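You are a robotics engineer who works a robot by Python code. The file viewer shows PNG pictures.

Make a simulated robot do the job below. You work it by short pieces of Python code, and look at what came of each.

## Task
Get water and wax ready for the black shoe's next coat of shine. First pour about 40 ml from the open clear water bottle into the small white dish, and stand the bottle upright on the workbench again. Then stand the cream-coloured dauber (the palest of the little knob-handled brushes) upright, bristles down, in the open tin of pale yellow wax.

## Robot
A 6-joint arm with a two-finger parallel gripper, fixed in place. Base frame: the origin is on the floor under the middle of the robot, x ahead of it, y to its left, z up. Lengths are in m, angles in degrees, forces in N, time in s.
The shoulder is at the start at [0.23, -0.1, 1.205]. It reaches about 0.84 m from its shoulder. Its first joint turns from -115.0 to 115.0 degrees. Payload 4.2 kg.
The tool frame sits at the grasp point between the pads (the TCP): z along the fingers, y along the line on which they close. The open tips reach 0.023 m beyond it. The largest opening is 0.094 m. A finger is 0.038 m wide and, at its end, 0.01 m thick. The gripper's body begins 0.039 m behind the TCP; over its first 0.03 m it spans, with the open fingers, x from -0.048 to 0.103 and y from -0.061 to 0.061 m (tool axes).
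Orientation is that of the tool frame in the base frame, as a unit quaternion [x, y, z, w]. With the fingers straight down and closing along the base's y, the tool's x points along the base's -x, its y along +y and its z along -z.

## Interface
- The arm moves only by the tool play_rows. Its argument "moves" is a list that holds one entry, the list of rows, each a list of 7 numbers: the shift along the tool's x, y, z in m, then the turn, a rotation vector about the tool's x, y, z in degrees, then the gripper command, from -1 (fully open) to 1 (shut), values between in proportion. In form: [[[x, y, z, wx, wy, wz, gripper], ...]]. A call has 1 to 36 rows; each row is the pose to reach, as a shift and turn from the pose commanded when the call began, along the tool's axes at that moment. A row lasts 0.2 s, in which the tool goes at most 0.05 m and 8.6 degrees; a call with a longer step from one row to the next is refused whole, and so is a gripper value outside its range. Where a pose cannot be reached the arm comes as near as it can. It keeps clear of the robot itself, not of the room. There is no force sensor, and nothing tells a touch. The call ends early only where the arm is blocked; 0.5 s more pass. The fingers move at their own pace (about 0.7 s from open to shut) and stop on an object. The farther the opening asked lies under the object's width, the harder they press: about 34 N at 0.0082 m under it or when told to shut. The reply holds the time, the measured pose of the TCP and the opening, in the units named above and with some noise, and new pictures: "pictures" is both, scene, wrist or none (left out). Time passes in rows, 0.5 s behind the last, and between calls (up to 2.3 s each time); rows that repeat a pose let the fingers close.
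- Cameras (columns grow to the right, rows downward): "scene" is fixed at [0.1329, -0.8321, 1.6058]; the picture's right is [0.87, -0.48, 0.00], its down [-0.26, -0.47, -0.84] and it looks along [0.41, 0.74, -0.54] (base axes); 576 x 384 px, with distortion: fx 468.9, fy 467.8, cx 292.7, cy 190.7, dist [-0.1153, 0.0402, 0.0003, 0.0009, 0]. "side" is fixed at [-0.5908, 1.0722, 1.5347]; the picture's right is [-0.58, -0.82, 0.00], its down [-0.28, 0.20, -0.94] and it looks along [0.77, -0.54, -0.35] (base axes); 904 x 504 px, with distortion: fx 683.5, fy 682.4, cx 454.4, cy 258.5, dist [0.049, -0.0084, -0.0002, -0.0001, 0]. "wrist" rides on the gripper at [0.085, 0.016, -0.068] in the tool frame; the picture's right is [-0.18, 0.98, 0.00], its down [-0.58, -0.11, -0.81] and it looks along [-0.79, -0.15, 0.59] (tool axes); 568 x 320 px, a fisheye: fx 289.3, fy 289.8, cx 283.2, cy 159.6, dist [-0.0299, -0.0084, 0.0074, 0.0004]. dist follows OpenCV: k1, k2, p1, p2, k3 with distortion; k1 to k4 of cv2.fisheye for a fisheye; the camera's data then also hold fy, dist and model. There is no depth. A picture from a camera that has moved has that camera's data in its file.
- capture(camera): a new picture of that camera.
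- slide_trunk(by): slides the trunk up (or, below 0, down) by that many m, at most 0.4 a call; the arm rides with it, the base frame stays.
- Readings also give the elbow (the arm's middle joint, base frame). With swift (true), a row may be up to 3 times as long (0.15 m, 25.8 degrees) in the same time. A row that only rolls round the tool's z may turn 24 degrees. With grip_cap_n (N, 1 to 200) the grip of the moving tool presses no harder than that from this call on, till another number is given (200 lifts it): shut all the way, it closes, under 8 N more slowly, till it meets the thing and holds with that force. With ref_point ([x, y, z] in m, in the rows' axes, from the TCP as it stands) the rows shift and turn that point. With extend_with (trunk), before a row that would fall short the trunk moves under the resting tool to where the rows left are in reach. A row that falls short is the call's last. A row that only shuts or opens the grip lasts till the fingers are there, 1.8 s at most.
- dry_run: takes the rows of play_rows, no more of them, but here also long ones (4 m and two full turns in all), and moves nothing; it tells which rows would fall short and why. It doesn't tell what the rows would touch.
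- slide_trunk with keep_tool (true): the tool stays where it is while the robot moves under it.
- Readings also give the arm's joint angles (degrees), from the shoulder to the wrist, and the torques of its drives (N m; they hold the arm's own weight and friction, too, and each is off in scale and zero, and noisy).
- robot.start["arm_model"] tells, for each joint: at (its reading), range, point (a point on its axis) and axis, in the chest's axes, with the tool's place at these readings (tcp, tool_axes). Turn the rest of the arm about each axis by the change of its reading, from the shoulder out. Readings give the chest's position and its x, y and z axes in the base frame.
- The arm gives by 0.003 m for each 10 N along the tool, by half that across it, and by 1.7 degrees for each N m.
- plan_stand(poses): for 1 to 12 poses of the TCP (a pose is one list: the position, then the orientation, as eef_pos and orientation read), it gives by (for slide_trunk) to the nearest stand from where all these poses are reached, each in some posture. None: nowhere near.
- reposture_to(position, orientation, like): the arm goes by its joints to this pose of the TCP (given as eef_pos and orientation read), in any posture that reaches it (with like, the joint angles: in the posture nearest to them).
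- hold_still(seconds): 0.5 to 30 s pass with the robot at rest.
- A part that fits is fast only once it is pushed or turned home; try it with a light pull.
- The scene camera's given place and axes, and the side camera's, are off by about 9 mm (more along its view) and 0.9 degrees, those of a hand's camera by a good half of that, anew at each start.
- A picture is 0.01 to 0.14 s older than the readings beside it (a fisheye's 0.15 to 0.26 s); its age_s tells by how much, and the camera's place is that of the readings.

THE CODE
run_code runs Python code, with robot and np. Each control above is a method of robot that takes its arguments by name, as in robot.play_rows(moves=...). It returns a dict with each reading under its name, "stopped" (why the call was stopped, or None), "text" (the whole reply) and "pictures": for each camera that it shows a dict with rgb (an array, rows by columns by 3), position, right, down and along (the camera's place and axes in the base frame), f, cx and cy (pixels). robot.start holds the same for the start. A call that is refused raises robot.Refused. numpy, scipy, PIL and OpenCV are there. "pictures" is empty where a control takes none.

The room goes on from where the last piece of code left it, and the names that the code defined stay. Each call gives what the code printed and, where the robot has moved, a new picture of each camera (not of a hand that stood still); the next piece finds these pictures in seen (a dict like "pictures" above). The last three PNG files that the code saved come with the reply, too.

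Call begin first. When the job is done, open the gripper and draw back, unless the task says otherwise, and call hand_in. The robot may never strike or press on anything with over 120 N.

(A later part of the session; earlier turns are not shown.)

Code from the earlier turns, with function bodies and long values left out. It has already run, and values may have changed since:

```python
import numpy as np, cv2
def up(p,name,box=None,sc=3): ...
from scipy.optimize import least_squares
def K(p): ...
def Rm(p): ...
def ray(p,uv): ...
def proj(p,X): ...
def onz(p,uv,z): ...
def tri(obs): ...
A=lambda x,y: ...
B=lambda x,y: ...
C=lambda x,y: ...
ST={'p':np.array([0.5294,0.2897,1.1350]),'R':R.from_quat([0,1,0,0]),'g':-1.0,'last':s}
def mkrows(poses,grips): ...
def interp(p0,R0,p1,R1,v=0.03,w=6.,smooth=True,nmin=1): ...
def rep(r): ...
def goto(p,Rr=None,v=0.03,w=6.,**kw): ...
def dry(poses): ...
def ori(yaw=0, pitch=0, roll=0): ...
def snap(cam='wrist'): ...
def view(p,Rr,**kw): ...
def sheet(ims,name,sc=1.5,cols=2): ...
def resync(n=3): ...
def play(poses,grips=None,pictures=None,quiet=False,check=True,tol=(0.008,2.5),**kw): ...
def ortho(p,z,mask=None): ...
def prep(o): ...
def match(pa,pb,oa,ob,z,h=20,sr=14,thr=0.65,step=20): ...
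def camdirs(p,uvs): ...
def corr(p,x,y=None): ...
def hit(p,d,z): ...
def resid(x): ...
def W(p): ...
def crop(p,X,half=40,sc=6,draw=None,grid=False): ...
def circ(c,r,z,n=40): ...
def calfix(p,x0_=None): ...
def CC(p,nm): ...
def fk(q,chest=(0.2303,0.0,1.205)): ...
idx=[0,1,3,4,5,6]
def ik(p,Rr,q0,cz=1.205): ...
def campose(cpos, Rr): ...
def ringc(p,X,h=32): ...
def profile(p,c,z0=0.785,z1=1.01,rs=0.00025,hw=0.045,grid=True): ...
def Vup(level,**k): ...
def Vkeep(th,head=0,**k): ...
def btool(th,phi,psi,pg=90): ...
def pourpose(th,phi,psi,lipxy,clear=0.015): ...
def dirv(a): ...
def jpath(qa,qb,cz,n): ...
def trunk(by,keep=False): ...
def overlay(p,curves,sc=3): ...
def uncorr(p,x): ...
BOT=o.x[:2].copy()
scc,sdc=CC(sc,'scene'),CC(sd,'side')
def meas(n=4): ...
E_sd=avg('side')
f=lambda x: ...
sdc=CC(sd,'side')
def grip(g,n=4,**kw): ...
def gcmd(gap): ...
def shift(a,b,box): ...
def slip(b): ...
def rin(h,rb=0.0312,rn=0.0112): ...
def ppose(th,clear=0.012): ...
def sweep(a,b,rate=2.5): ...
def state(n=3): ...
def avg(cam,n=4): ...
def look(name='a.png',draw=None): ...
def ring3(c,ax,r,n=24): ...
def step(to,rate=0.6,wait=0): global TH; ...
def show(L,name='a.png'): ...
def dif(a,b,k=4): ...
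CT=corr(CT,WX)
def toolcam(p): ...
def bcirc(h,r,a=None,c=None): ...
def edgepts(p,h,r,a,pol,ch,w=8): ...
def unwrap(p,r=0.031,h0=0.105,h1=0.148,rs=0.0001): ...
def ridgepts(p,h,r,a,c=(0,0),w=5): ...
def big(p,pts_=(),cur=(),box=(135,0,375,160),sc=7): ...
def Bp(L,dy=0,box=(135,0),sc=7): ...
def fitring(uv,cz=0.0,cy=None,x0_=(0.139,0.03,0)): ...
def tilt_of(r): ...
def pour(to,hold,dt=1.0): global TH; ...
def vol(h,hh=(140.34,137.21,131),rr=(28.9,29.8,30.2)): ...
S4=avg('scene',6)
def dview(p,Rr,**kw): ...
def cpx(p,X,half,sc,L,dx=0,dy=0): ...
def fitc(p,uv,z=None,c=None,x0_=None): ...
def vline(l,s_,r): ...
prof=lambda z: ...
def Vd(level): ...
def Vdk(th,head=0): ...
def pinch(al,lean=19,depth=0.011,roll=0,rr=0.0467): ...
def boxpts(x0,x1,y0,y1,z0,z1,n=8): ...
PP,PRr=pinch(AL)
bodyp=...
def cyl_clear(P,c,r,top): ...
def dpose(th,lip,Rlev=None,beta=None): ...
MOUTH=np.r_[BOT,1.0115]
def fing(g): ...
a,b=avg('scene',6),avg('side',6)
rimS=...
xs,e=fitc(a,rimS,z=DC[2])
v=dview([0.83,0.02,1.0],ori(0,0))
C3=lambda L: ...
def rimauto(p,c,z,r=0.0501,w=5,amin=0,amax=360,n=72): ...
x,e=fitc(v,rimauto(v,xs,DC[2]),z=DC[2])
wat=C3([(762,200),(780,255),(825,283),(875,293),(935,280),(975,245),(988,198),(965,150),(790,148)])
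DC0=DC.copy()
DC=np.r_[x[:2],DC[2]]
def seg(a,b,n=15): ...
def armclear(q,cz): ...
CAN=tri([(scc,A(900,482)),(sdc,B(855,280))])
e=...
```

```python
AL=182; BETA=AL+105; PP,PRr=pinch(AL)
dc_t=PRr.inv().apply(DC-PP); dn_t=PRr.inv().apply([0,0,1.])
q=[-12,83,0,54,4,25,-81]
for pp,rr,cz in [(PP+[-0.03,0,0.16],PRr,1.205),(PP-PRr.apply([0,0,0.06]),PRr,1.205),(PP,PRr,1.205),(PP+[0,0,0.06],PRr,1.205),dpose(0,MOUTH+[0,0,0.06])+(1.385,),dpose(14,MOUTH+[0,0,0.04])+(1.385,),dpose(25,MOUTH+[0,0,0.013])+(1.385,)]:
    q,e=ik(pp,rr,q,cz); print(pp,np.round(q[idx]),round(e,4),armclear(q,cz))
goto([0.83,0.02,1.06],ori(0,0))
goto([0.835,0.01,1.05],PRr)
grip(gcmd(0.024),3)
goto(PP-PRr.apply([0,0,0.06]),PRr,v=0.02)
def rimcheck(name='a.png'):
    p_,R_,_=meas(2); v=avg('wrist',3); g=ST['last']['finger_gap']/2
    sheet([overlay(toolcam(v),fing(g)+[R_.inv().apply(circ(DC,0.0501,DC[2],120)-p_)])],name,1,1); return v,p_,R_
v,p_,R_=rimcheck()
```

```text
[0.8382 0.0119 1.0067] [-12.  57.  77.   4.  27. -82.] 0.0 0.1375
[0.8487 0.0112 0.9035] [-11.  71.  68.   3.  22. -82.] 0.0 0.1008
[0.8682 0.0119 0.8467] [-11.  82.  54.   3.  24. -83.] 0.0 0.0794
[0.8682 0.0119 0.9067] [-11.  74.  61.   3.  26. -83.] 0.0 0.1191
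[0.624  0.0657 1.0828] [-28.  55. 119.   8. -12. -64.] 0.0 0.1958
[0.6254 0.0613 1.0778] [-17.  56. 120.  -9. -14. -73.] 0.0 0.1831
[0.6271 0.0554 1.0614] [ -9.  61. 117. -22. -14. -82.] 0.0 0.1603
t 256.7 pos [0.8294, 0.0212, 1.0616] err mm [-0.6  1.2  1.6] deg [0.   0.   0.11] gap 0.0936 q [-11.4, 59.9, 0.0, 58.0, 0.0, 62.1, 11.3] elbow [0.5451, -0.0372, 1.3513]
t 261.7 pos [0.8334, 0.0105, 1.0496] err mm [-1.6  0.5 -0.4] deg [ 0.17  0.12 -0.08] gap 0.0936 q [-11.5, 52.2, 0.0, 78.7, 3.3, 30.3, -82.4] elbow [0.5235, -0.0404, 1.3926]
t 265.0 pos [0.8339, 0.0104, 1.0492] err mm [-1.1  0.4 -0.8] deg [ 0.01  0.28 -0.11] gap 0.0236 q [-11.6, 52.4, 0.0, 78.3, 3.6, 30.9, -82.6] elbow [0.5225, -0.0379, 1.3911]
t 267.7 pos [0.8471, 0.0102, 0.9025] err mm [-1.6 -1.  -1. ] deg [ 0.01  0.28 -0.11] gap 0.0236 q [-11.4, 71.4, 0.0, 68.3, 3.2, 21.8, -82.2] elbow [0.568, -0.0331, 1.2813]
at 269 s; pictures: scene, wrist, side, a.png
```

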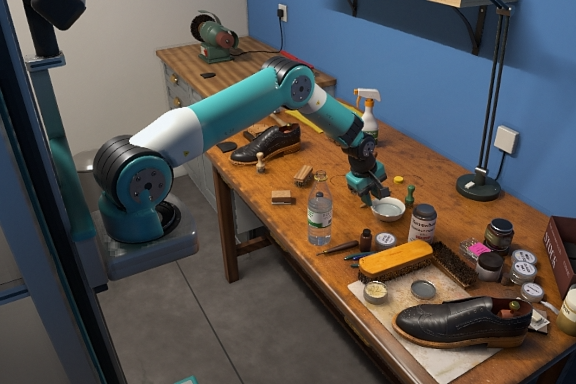

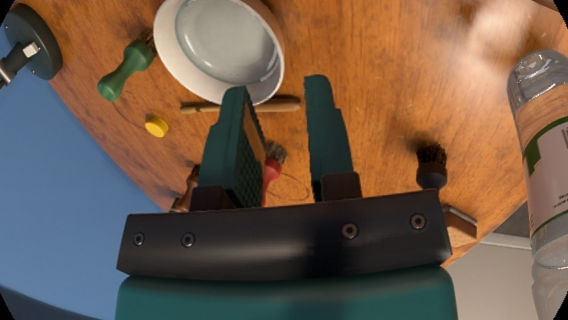

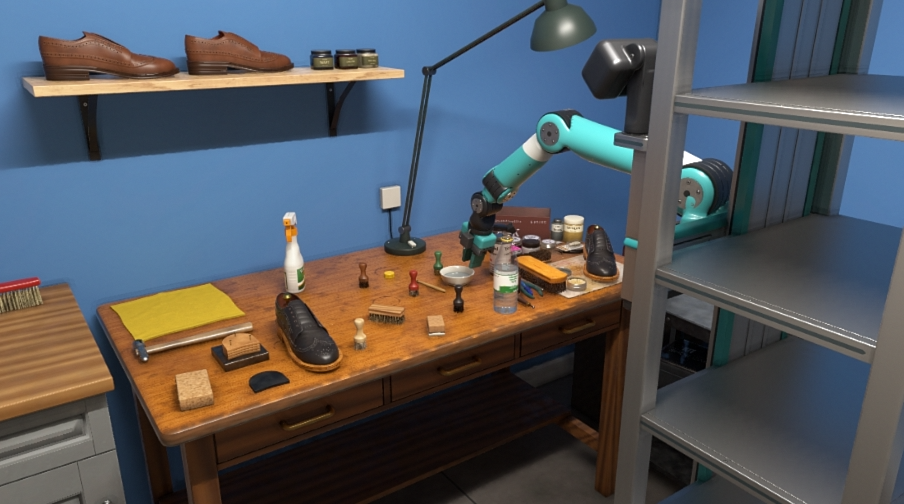

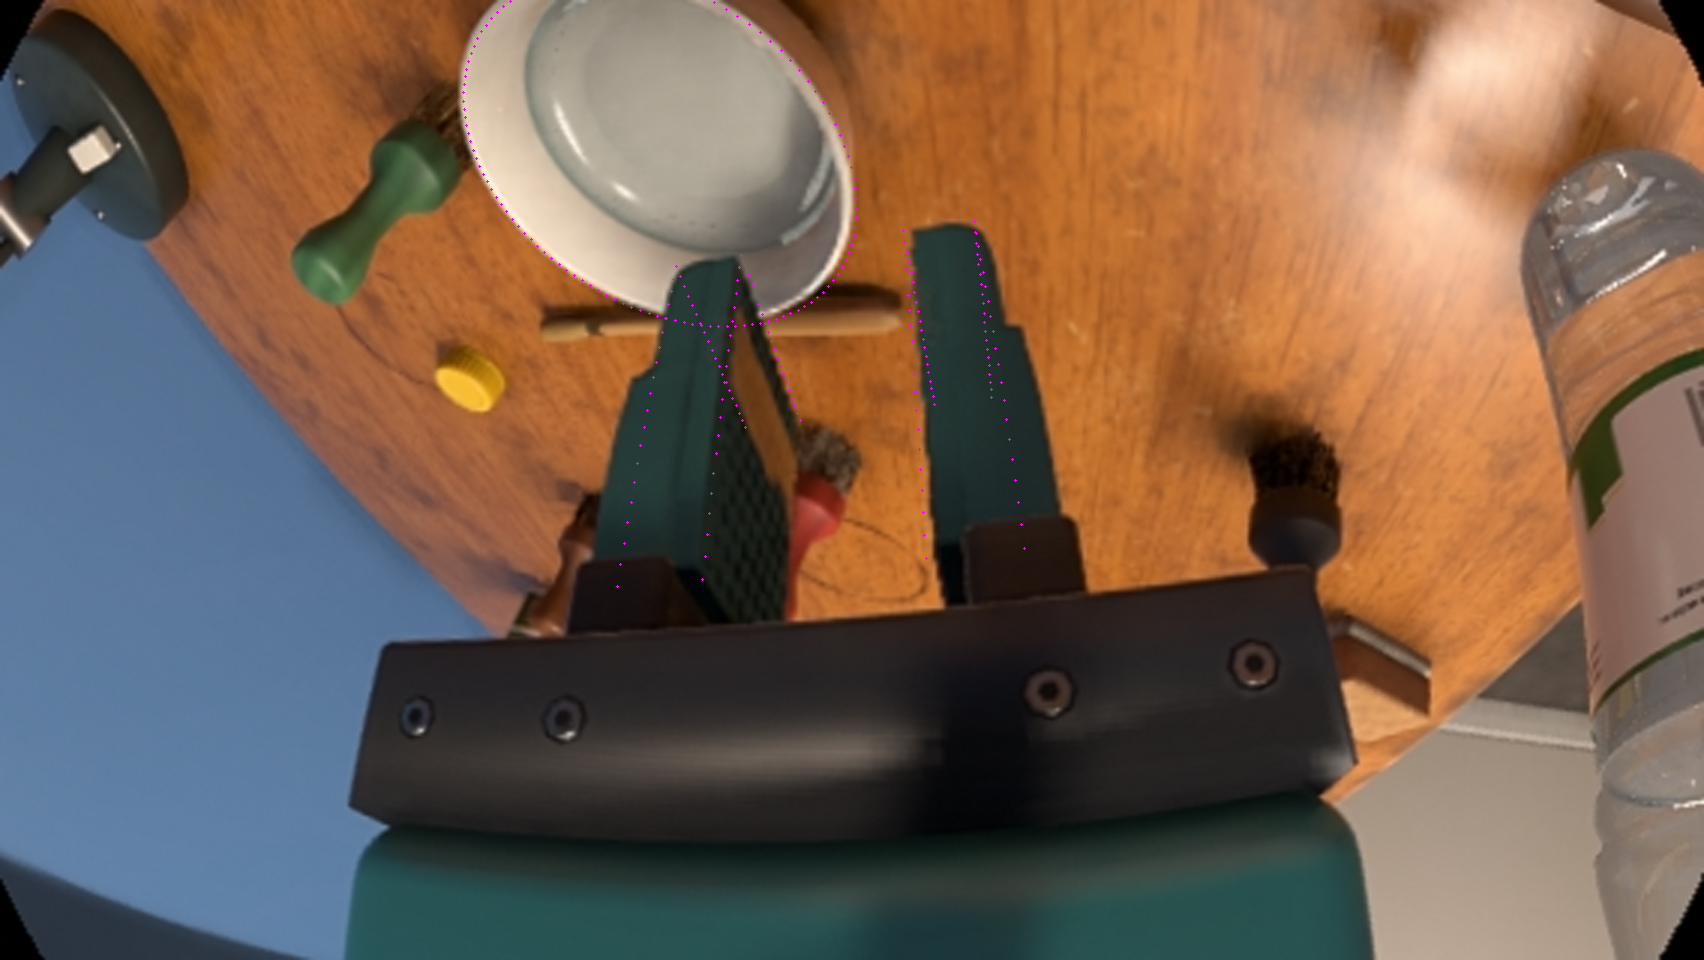

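```python
ST['p']=ST['p']+[-0.001,0,-0.0005]
goto(PP-PRr.apply([0,0,0.018]),PRr,v=0.01)
v,p_,R_=rimcheck(); print(R_.inv().apply(p_-ST['p']))
a,b=avg('scene',2),avg('side',2)
sheet([crop(a,[0.76,0.02,0.98],70,6),crop(b,[0.76,0.02,0.98],70,6)],'b.png',1,2)
```

```text
t 270.4 pos [0.8635, 0.0122, 0.864] err mm [1.1 0.5 0.2] deg [-0.07  0.35 -0.12] gap 0.0236 q [-11.3, 79.1, 0.0, 58.5, 3.2, 24.0, -82.4] elbow [0.5748, -0.0309, 1.2364]
[-0.0004 -0.0013 -0.0003]
at 271 s; pictures: scene, wrist, side, a.png, b.png
```

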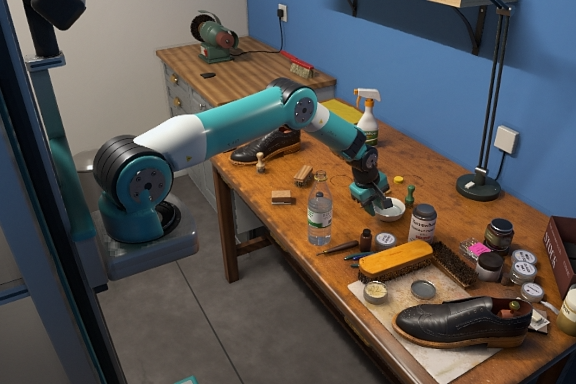

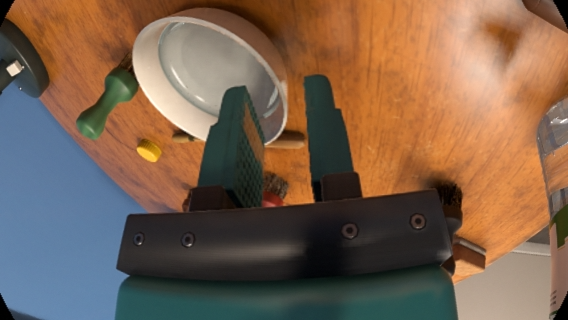

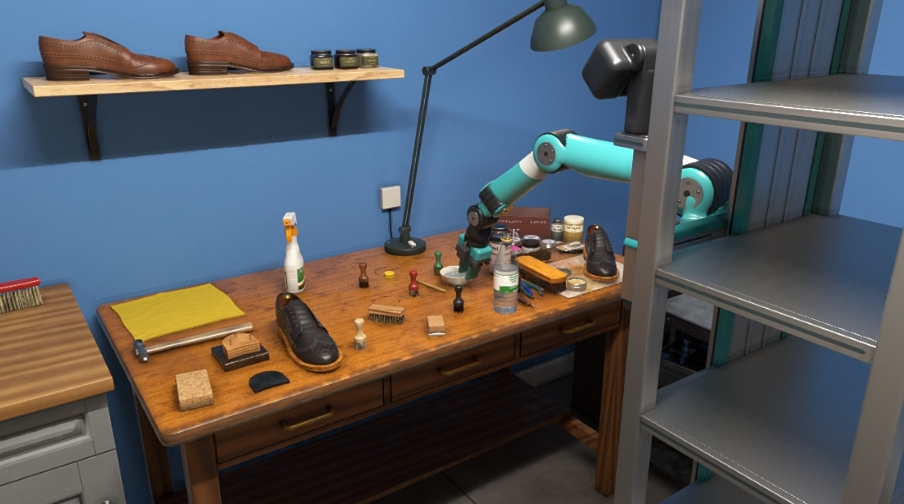

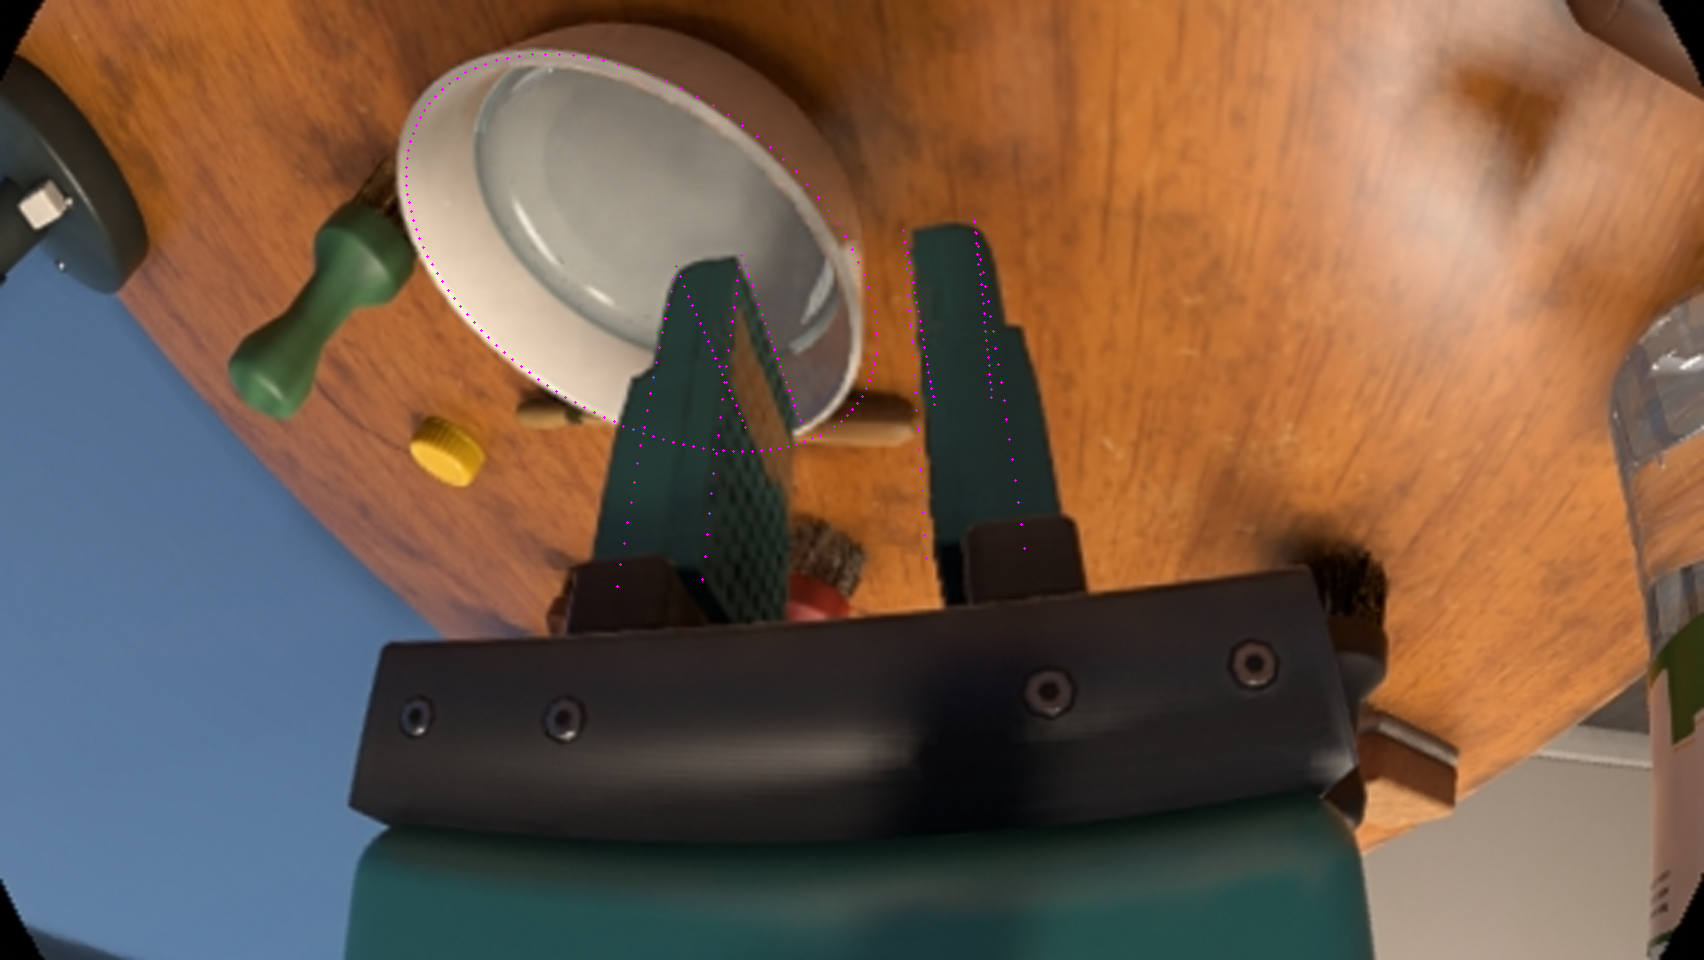

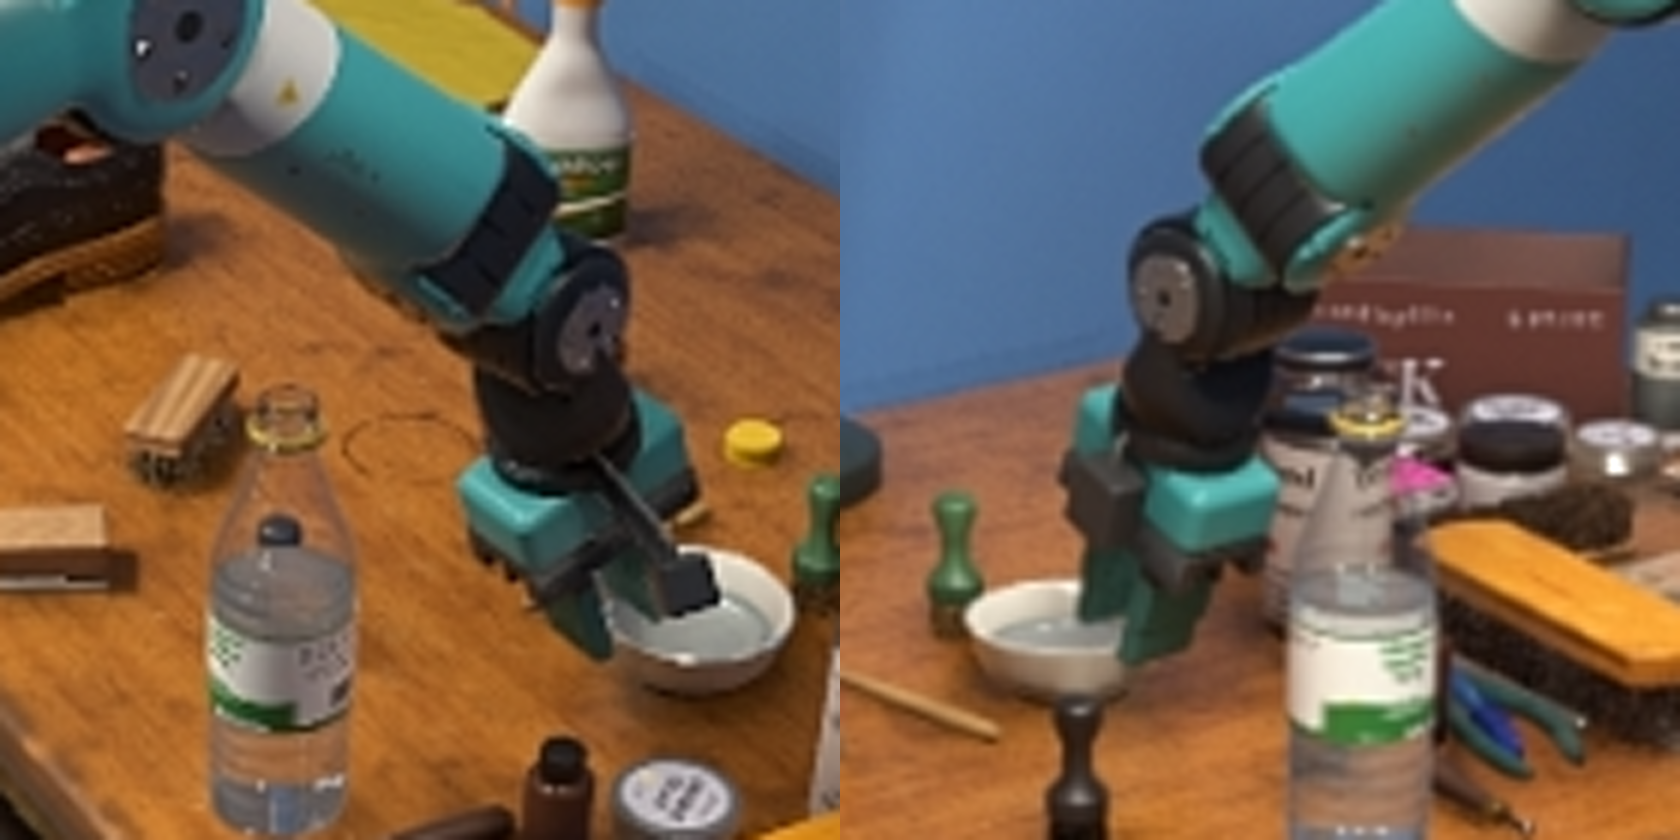

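```python
def ring_t(c,n,r,a_):
    n=n/np.linalg.norm(n); u=np.array([1.,0,0]); u=u-n*(u@n); u/=np.linalg.norm(u); w=np.cross(n,u)
    return c+r*(np.cos(a_)[:,None]*u+np.sin(a_)[:,None]*w)
def fit_t(uv,c0,n0,r=0.0501,freen=False):
    d=camdirs(CT,uv)@Rm(CT).T; o=CT['position']
    def un(x): 
        n=n0+(np.r_[x[3:5],0] if freen else 0); return x[:3],n/np.linalg.norm(n)
    def f(x):
        c,n=un(x); P=proj(CT,ring_t(c,n,r,np.linspace(0,2*np.pi,721))); D=np.linalg.norm(uv[:,None]-P[None],axis=2); k=np.clip(D.argmin(1),1,719)
        t=P[k+1]-P[k-1]; t/=np.linalg.norm(t,axis=1)[:,None]; e=uv-P[k]; return e[:,0]*t[:,1]-e[:,1]*t[:,0]
    o_=least_squares(f,np.r_[c0,0,0] if freen else c0,x_scale=0.001,loss='soft_l1',f_scale=0.5); return *un(o_.x),np.abs(o_.fun).mean()
uv=C3([(530,47),(460,67),(412,112),(397,170),(415,255),(465,325),(530,382),(600,418),(820,420),(855,375),(865,320),(845,245),(795,180),(720,113),(630,65)])
c_,n_,e=fit_t(uv,dc_t+[0,0,0.018],dn_t); print(c_-(dc_t+[0,0,0.018]),e); print(fit_t(uv,c_,dn_t,freen=True),dn_t)
off=c_-(dc_t+[0,0,0.018])+[0,-0.0006,0]
PPc=PP+PRr.apply(np.clip(off,-0.003,0.003))
goto(PPc,PRr,v=0.005)
v,p_,R_=rimcheck(); print(R_.inv().apply(p_-ST['p']))
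```

```text
[ 0.0021 -0.0004 -0.0004] 0.8515961288840139
(array([ 0.0009, -0.0454,  0.0464]), array([ 0.0067, -0.2986, -0.9543]), np.float64(0.4190722045479361)) [-0.     -0.3256 -0.9455]
t 273.0 pos [0.8697, 0.0097, 0.849] err mm [ 0.6 -0.1  1.5] deg [ 0.01  0.28 -0.11] gap 0.0236 q [-10.9, 82.8, 0.0, 53.4, 3.1, 25.4, -82.8] elbow [0.575, -0.0341, 1.2152]
[ 0.0002 -0.0008 -0.001 ]
at 274 s; pictures: scene, wrist, side, a.png
```

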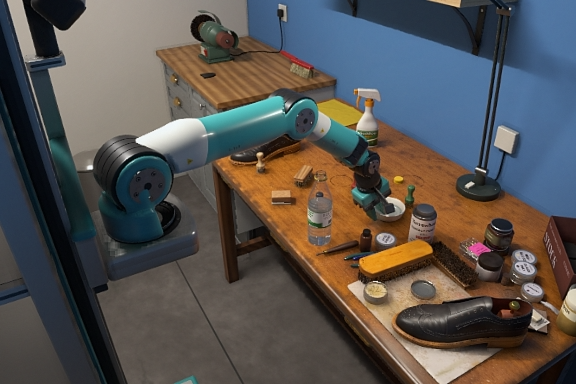

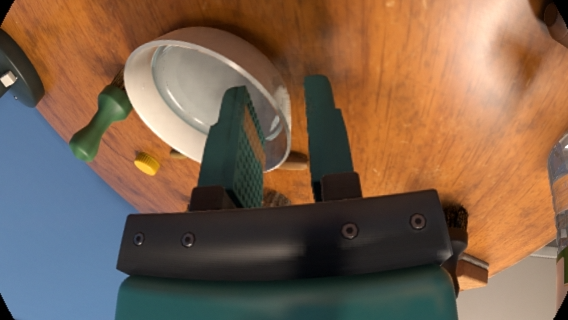

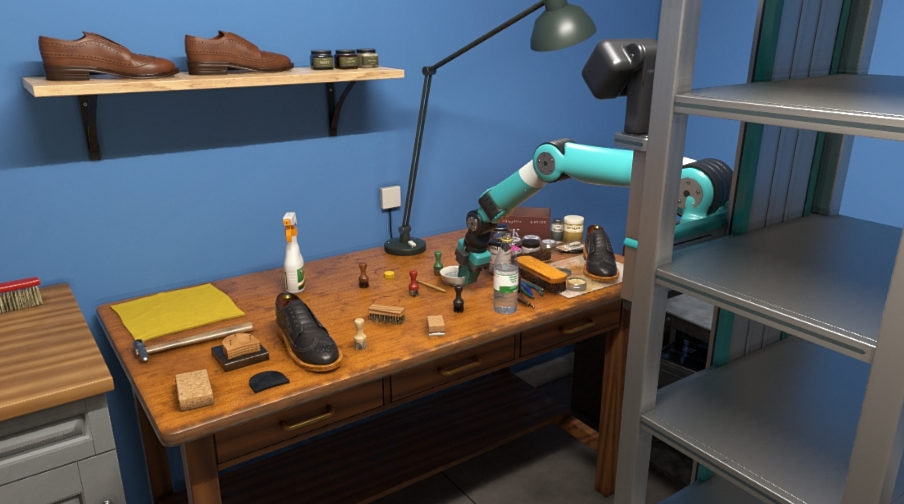

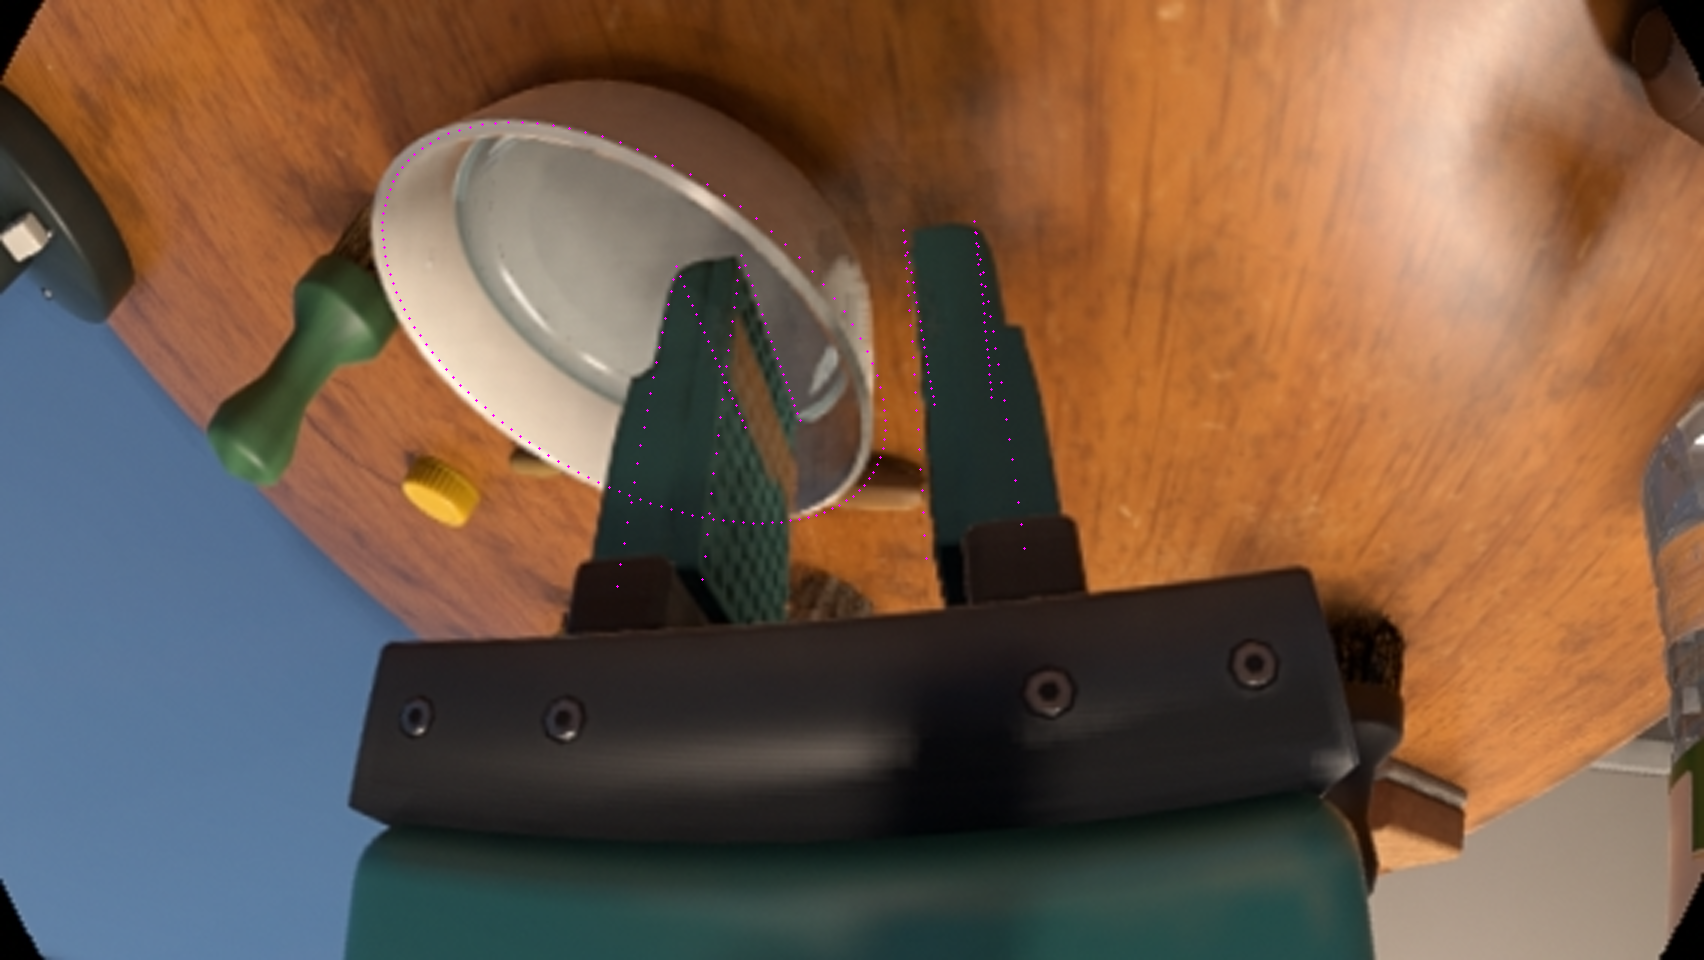

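```python
uv0=C3([(505,118),(440,133),(390,168),(371,225),(386,300),(440,385),(520,450),(595,490),(830,503),(864,470),(874,415),(855,335),(800,255),(720,190),(610,137)])
print(fit_t(uv0,dc_t,dn_t)[0]-dc_t,fit_t(uv0,dc_t,dn_t,freen=True))
V_before=v
gs=[gcmd(g) for g in (0.020,0.016,0.012,0.008,0.004,0.0,0.0,0.0)]
play([(ST['p'],ST['R'])]*len(gs),gs,check=False,grip_cap_n=28)
ST['last']=robot.hold_still(seconds=1)
v,pd_,Rd_=rimcheck(); tqd=meas(2)[2]; print(ST['last']['finger_gap'],tqd)
```

```text
[-0.0004  0.0006 -0.    ] (array([-0.0017, -0.0441,  0.028 ]), array([ 0.0144, -0.2887, -0.9573]), np.float64(0.32101584605386024))
t 275.8 pos [0.8698, 0.0096, 0.8486] err mm [ 0.7 -0.2  1.1] deg [-0.07  0.35 -0.12] gap 0.0068 q [-10.9, 82.9, 0.0, 53.2, 3.1, 25.5, -82.8] elbow [0.5742, -0.0341, 1.2129]
0.0068 [ -1.24  -22.25    1.71   -8.86    0.315  -0.32   -0.035]
at 279 s; pictures: scene, wrist, side, a.png
```

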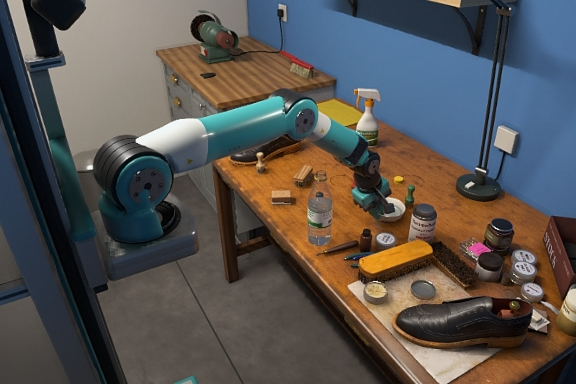

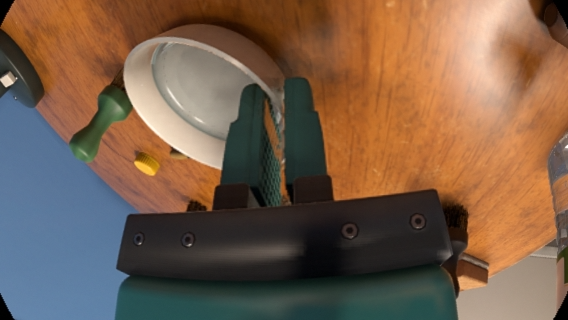

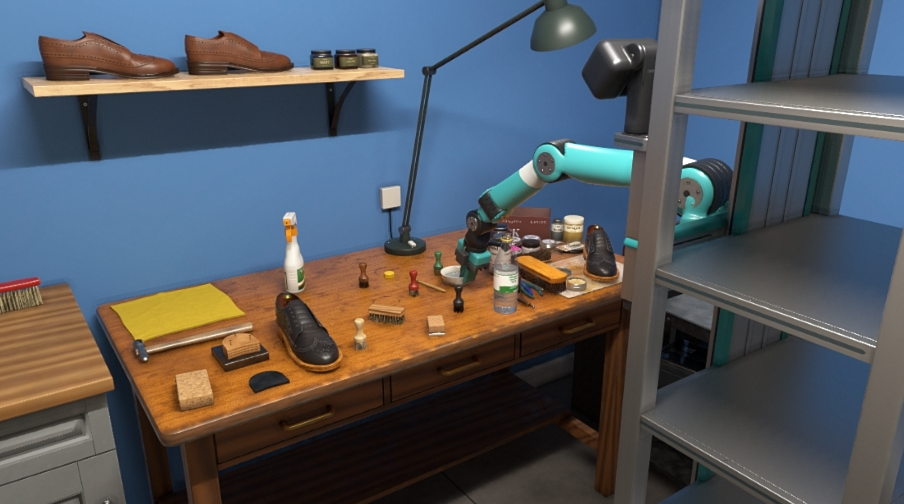

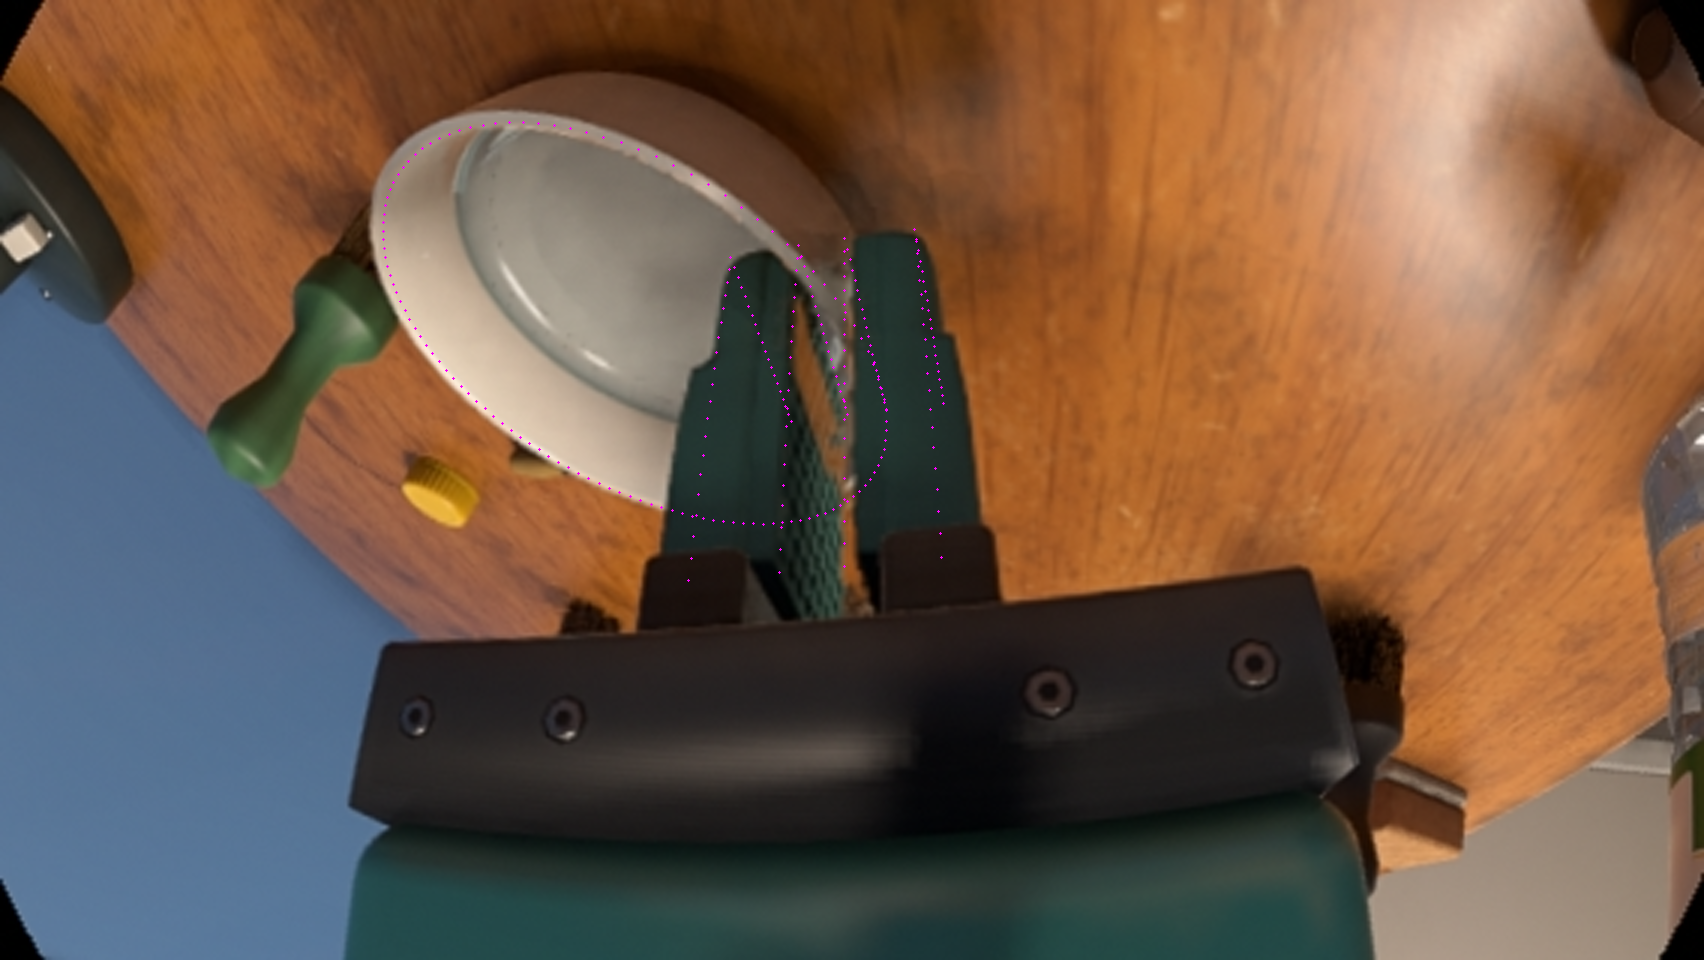

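```python
V_g=v; PDG=(ST['p'].copy(),ST['R'])
def rim_t(p,c,n,arcs=((-12,-178),),r=0.0501,w=5):
    # outer edge of the rim against the darker background
    out=[]
    g=cv2.GaussianBlur(p['f32'].mean(2).astype(np.float32),(0,0),0.6)
    for a0,a1 in arcs:
        a_=np.radians(np.linspace(a0,a1,50)); u0=proj(CT,ring_t(c,n,r,a_)); t=np.gradient(u0,axis=0); nn=np.stack([-t[:,1],t[:,0]],1); nn/=np.linalg.norm(nn,axis=1)[:,None]
        nn*=np.sign(((u0-proj(CT,c))*nn).sum(1))[:,None]; ss=np.arange(-w,w,0.1); S=u0[:,None]+ss[None,:,None]*nn[:,None]
        val=cv2.remap(g,S[...,0].astype(np.float32),S[...,1].astype(np.float32),cv2.INTER_CUBIC); d=val[:,:-10]-val[:,10:]
        out.append(S[np.arange(len(S)),d.argmax(1)+5])
    return np.vstack(out)
print(proj(CT,ring_t(dc_t,dn_t,0.05,np.radians([-45,-20,0,45,90,135,180]))))
goto(ST['p']+[0,0,0.008],PRr,v=0.003)
L1=avg('wrist',2); tq=meas(2)[2]; print(tq,ST['last']['finger_gap'])
ST['last']=robot.hold_still(seconds=5); L2=avg('wrist',2)
ARC=((-35,165),)
for p in (V_g,L1,L2):
    uv=rim_t(p,dc_t,dn_t,ARC); print(fit_t(uv,dc_t,dn_t,freen=True))
def pts_img(p,uv,cur=()):
    im=overlay(toolcam(p),cur)
    for q in uv: cv2.circle(im,(int((q[0]+.5)*3),int((q[1]+.5)*3)),1,(0,255,255),-1)
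    return im
sheet([pts_img(L2,uv)],'a.png',1,1)
```

```text
[[236.3508  64.056 ]
 [188.2684  41.5532]
 [155.5233  39.139 ]
 [122.6613  68.3579]
 [136.7224 112.1847]
 [177.3213 149.7608]
 [228.611  171.3818]]
t 280.3 pos [0.8691, 0.0111, 0.8559] err mm [-0.   1.3  0.4] deg [ 0.02  0.45 -0.19] gap 0.0068 q [-10.9, 81.6, 0.0, 54.5, 3.1, 25.5, -82.8] elbow [0.5765, -0.0339, 1.2228]
[ -1.335 -23.1     1.73   -9.455   0.3    -0.4    -0.045] 0.0068
(array([ 0.0003, -0.0436,  0.0275]), array([ 0.0102, -0.3155, -0.9489]), np.float64(0.12571917402396138))
(array([ 0.0001, -0.0439,  0.0278]), array([ 0.0129, -0.3161, -0.9486]), np.float64(0.12501683412949097))
(array([ 0.0003, -0.0436,  0.0275]), array([ 0.0118, -0.3176, -0.9481]), np.float64(0.10872544769099127))
at 286 s; pictures: scene, wrist, side, a.png
```

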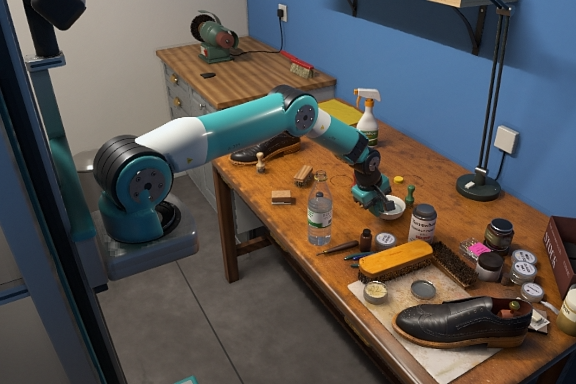

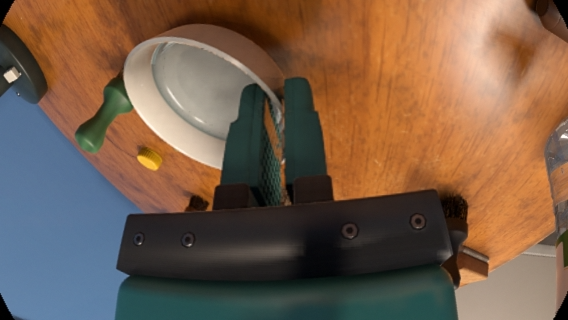

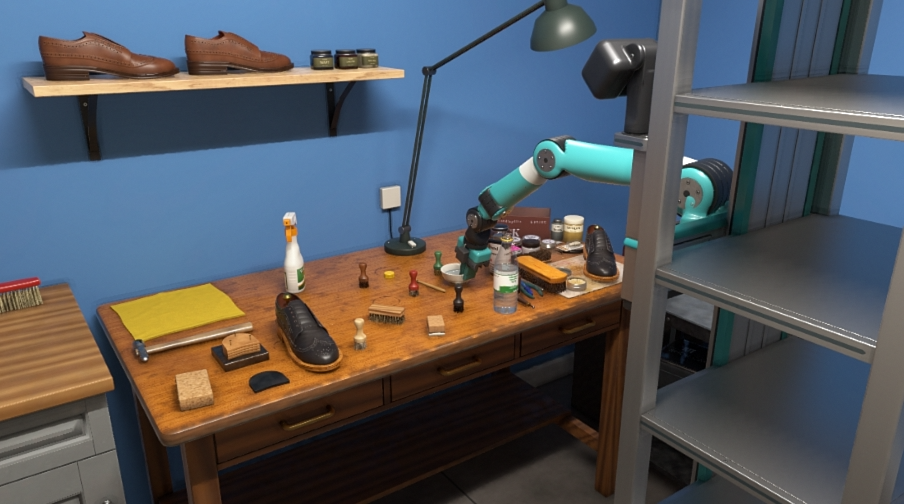

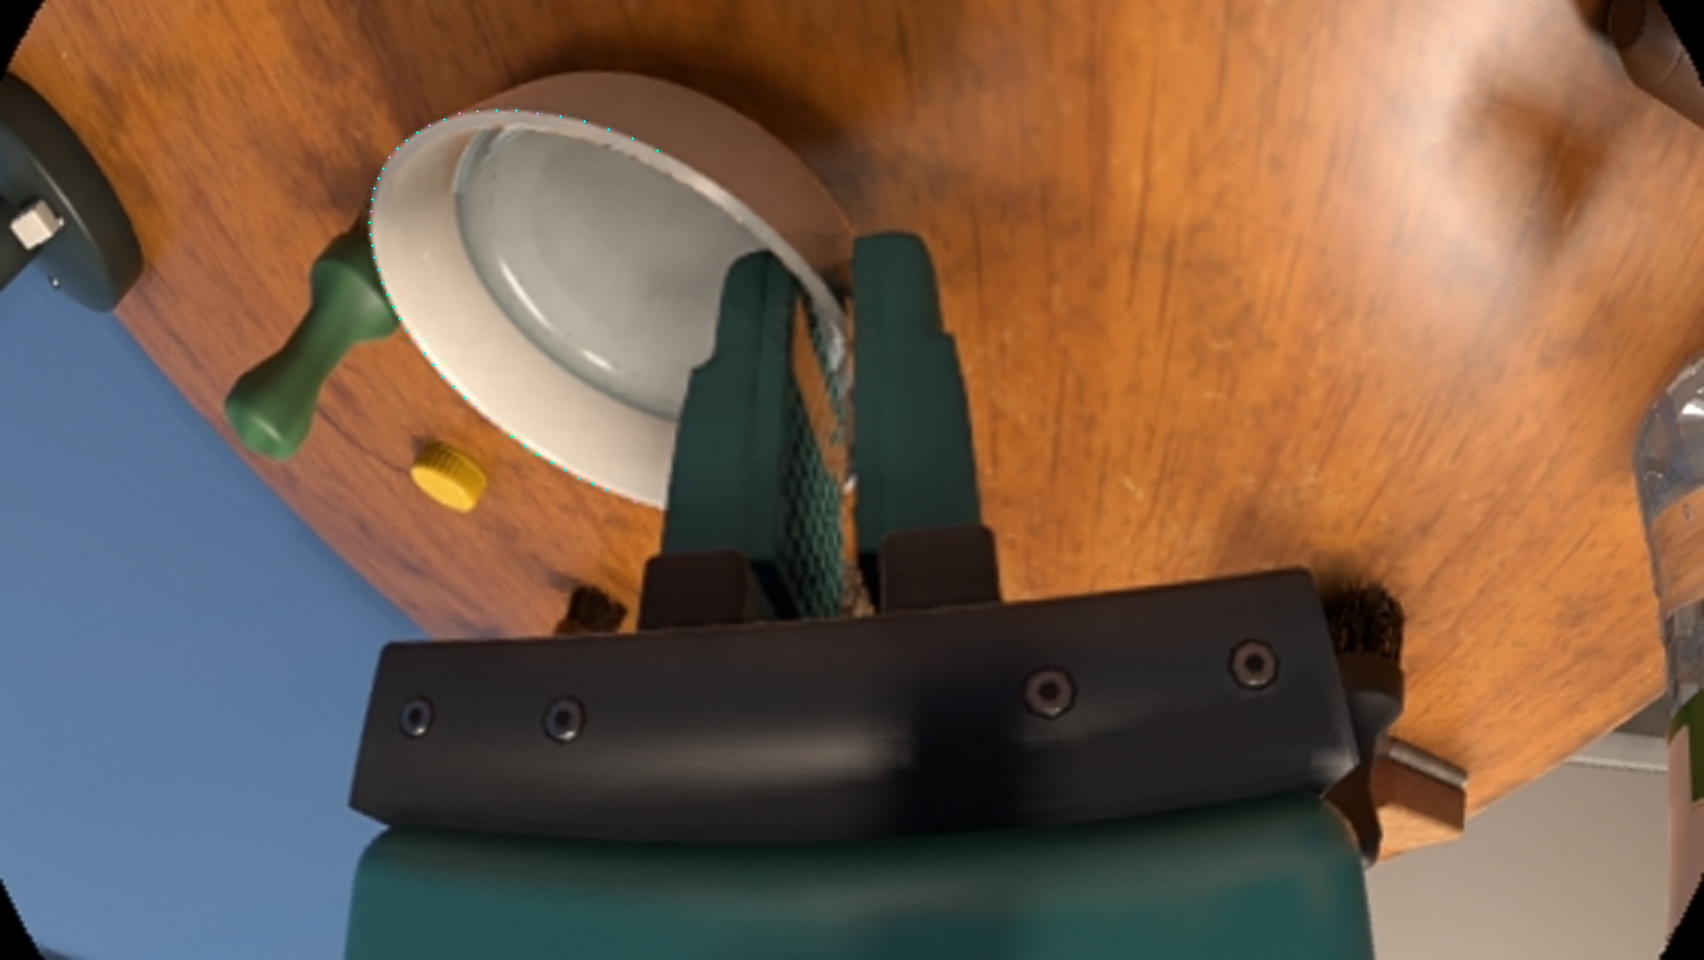

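```python
dc_t=np.array([0.0002,-0.0440,0.0275]); BETA=AL+108
goto(ST['p']+[0,0,0.055],PRr,v=0.01)
trunk(0.18)
print(fit_t(rim_t(avg('wrist',1),dc_t,dn_t,ARC),dc_t,dn_t,freen=True))
pp,rr=dpose(0,MOUTH+[0,0,0.065]); print(pp,ST['p'])
goto(pp,rr,v=0.010)
ST['last']=robot.hold_still(seconds=2)
def mouthcheck(name='a.png',extra=()):
    p_,R_,_=meas(2); v=avg('wrist',2)
    T=lambda X:R_.inv().apply(X-p_)
    c,n,e=fit_t(rim_t(v,dc_t,dn_t,ARC),dc_t,dn_t,freen=True); nb=R_.apply(dn_t); print('in hand',c,n,'tilt %.2f'%np.degrees(np.arccos(nb[2])))
    sheet([overlay(toolcam(v),[T(circ(MOUTH,0.0125,MOUTH[2],30)),T(circ(MOUTH,0.015,0.9992,30))])],name,1,1); return v,p_,R_
v,p_,R_=mouthcheck()
```

```text
t 288.6 pos [0.8687, 0.0097, 0.9106] err mm [-0.4 -0.1  0.1] deg [ 0.02  0.45 -0.19] gap 0.0067 q [-10.9, 73.7, 0.0, 60.8, 3.1, 27.2, -82.9] elbow [0.5722, -0.0357, 1.2716]
t 291.2 pos [0.8679, 0.0096, 1.0906] err mm [-1.2 -0.2  0.1] deg [-0.07  0.35 -0.12] gap 0.0067 q [-10.9, 73.4, 0.0, 61.0, 3.1, 27.1, -82.9] elbow [0.5723, -0.0351, 1.4498]
None [0.2305, -0.0, 1.3844] [-0.98, 0.01]
(array([ 0.0002, -0.0438,  0.0277]), array([ 0.0123, -0.3172, -0.9483]), np.float64(0.09908121639676967))
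[0.6216 0.065  1.0882] [0.8691 0.0098 1.0905]
t 300.0 pos [0.6218, 0.0646, 1.0898] err mm [ 0.2 -0.4  1.6] deg [-0.07  0.35 -0.12] gap 0.0067 q [-27.6, 54.0, 0.0, 120.1, 8.0, -10.8, -64.0] elbow [0.5023, 0.0398, 1.5626]
in hand [ 0.0003 -0.0437  0.0277] [ 0.0096 -0.3162 -0.9486] tilt 0.61
at 303 s; pictures: scene, wrist, side, a.png
```

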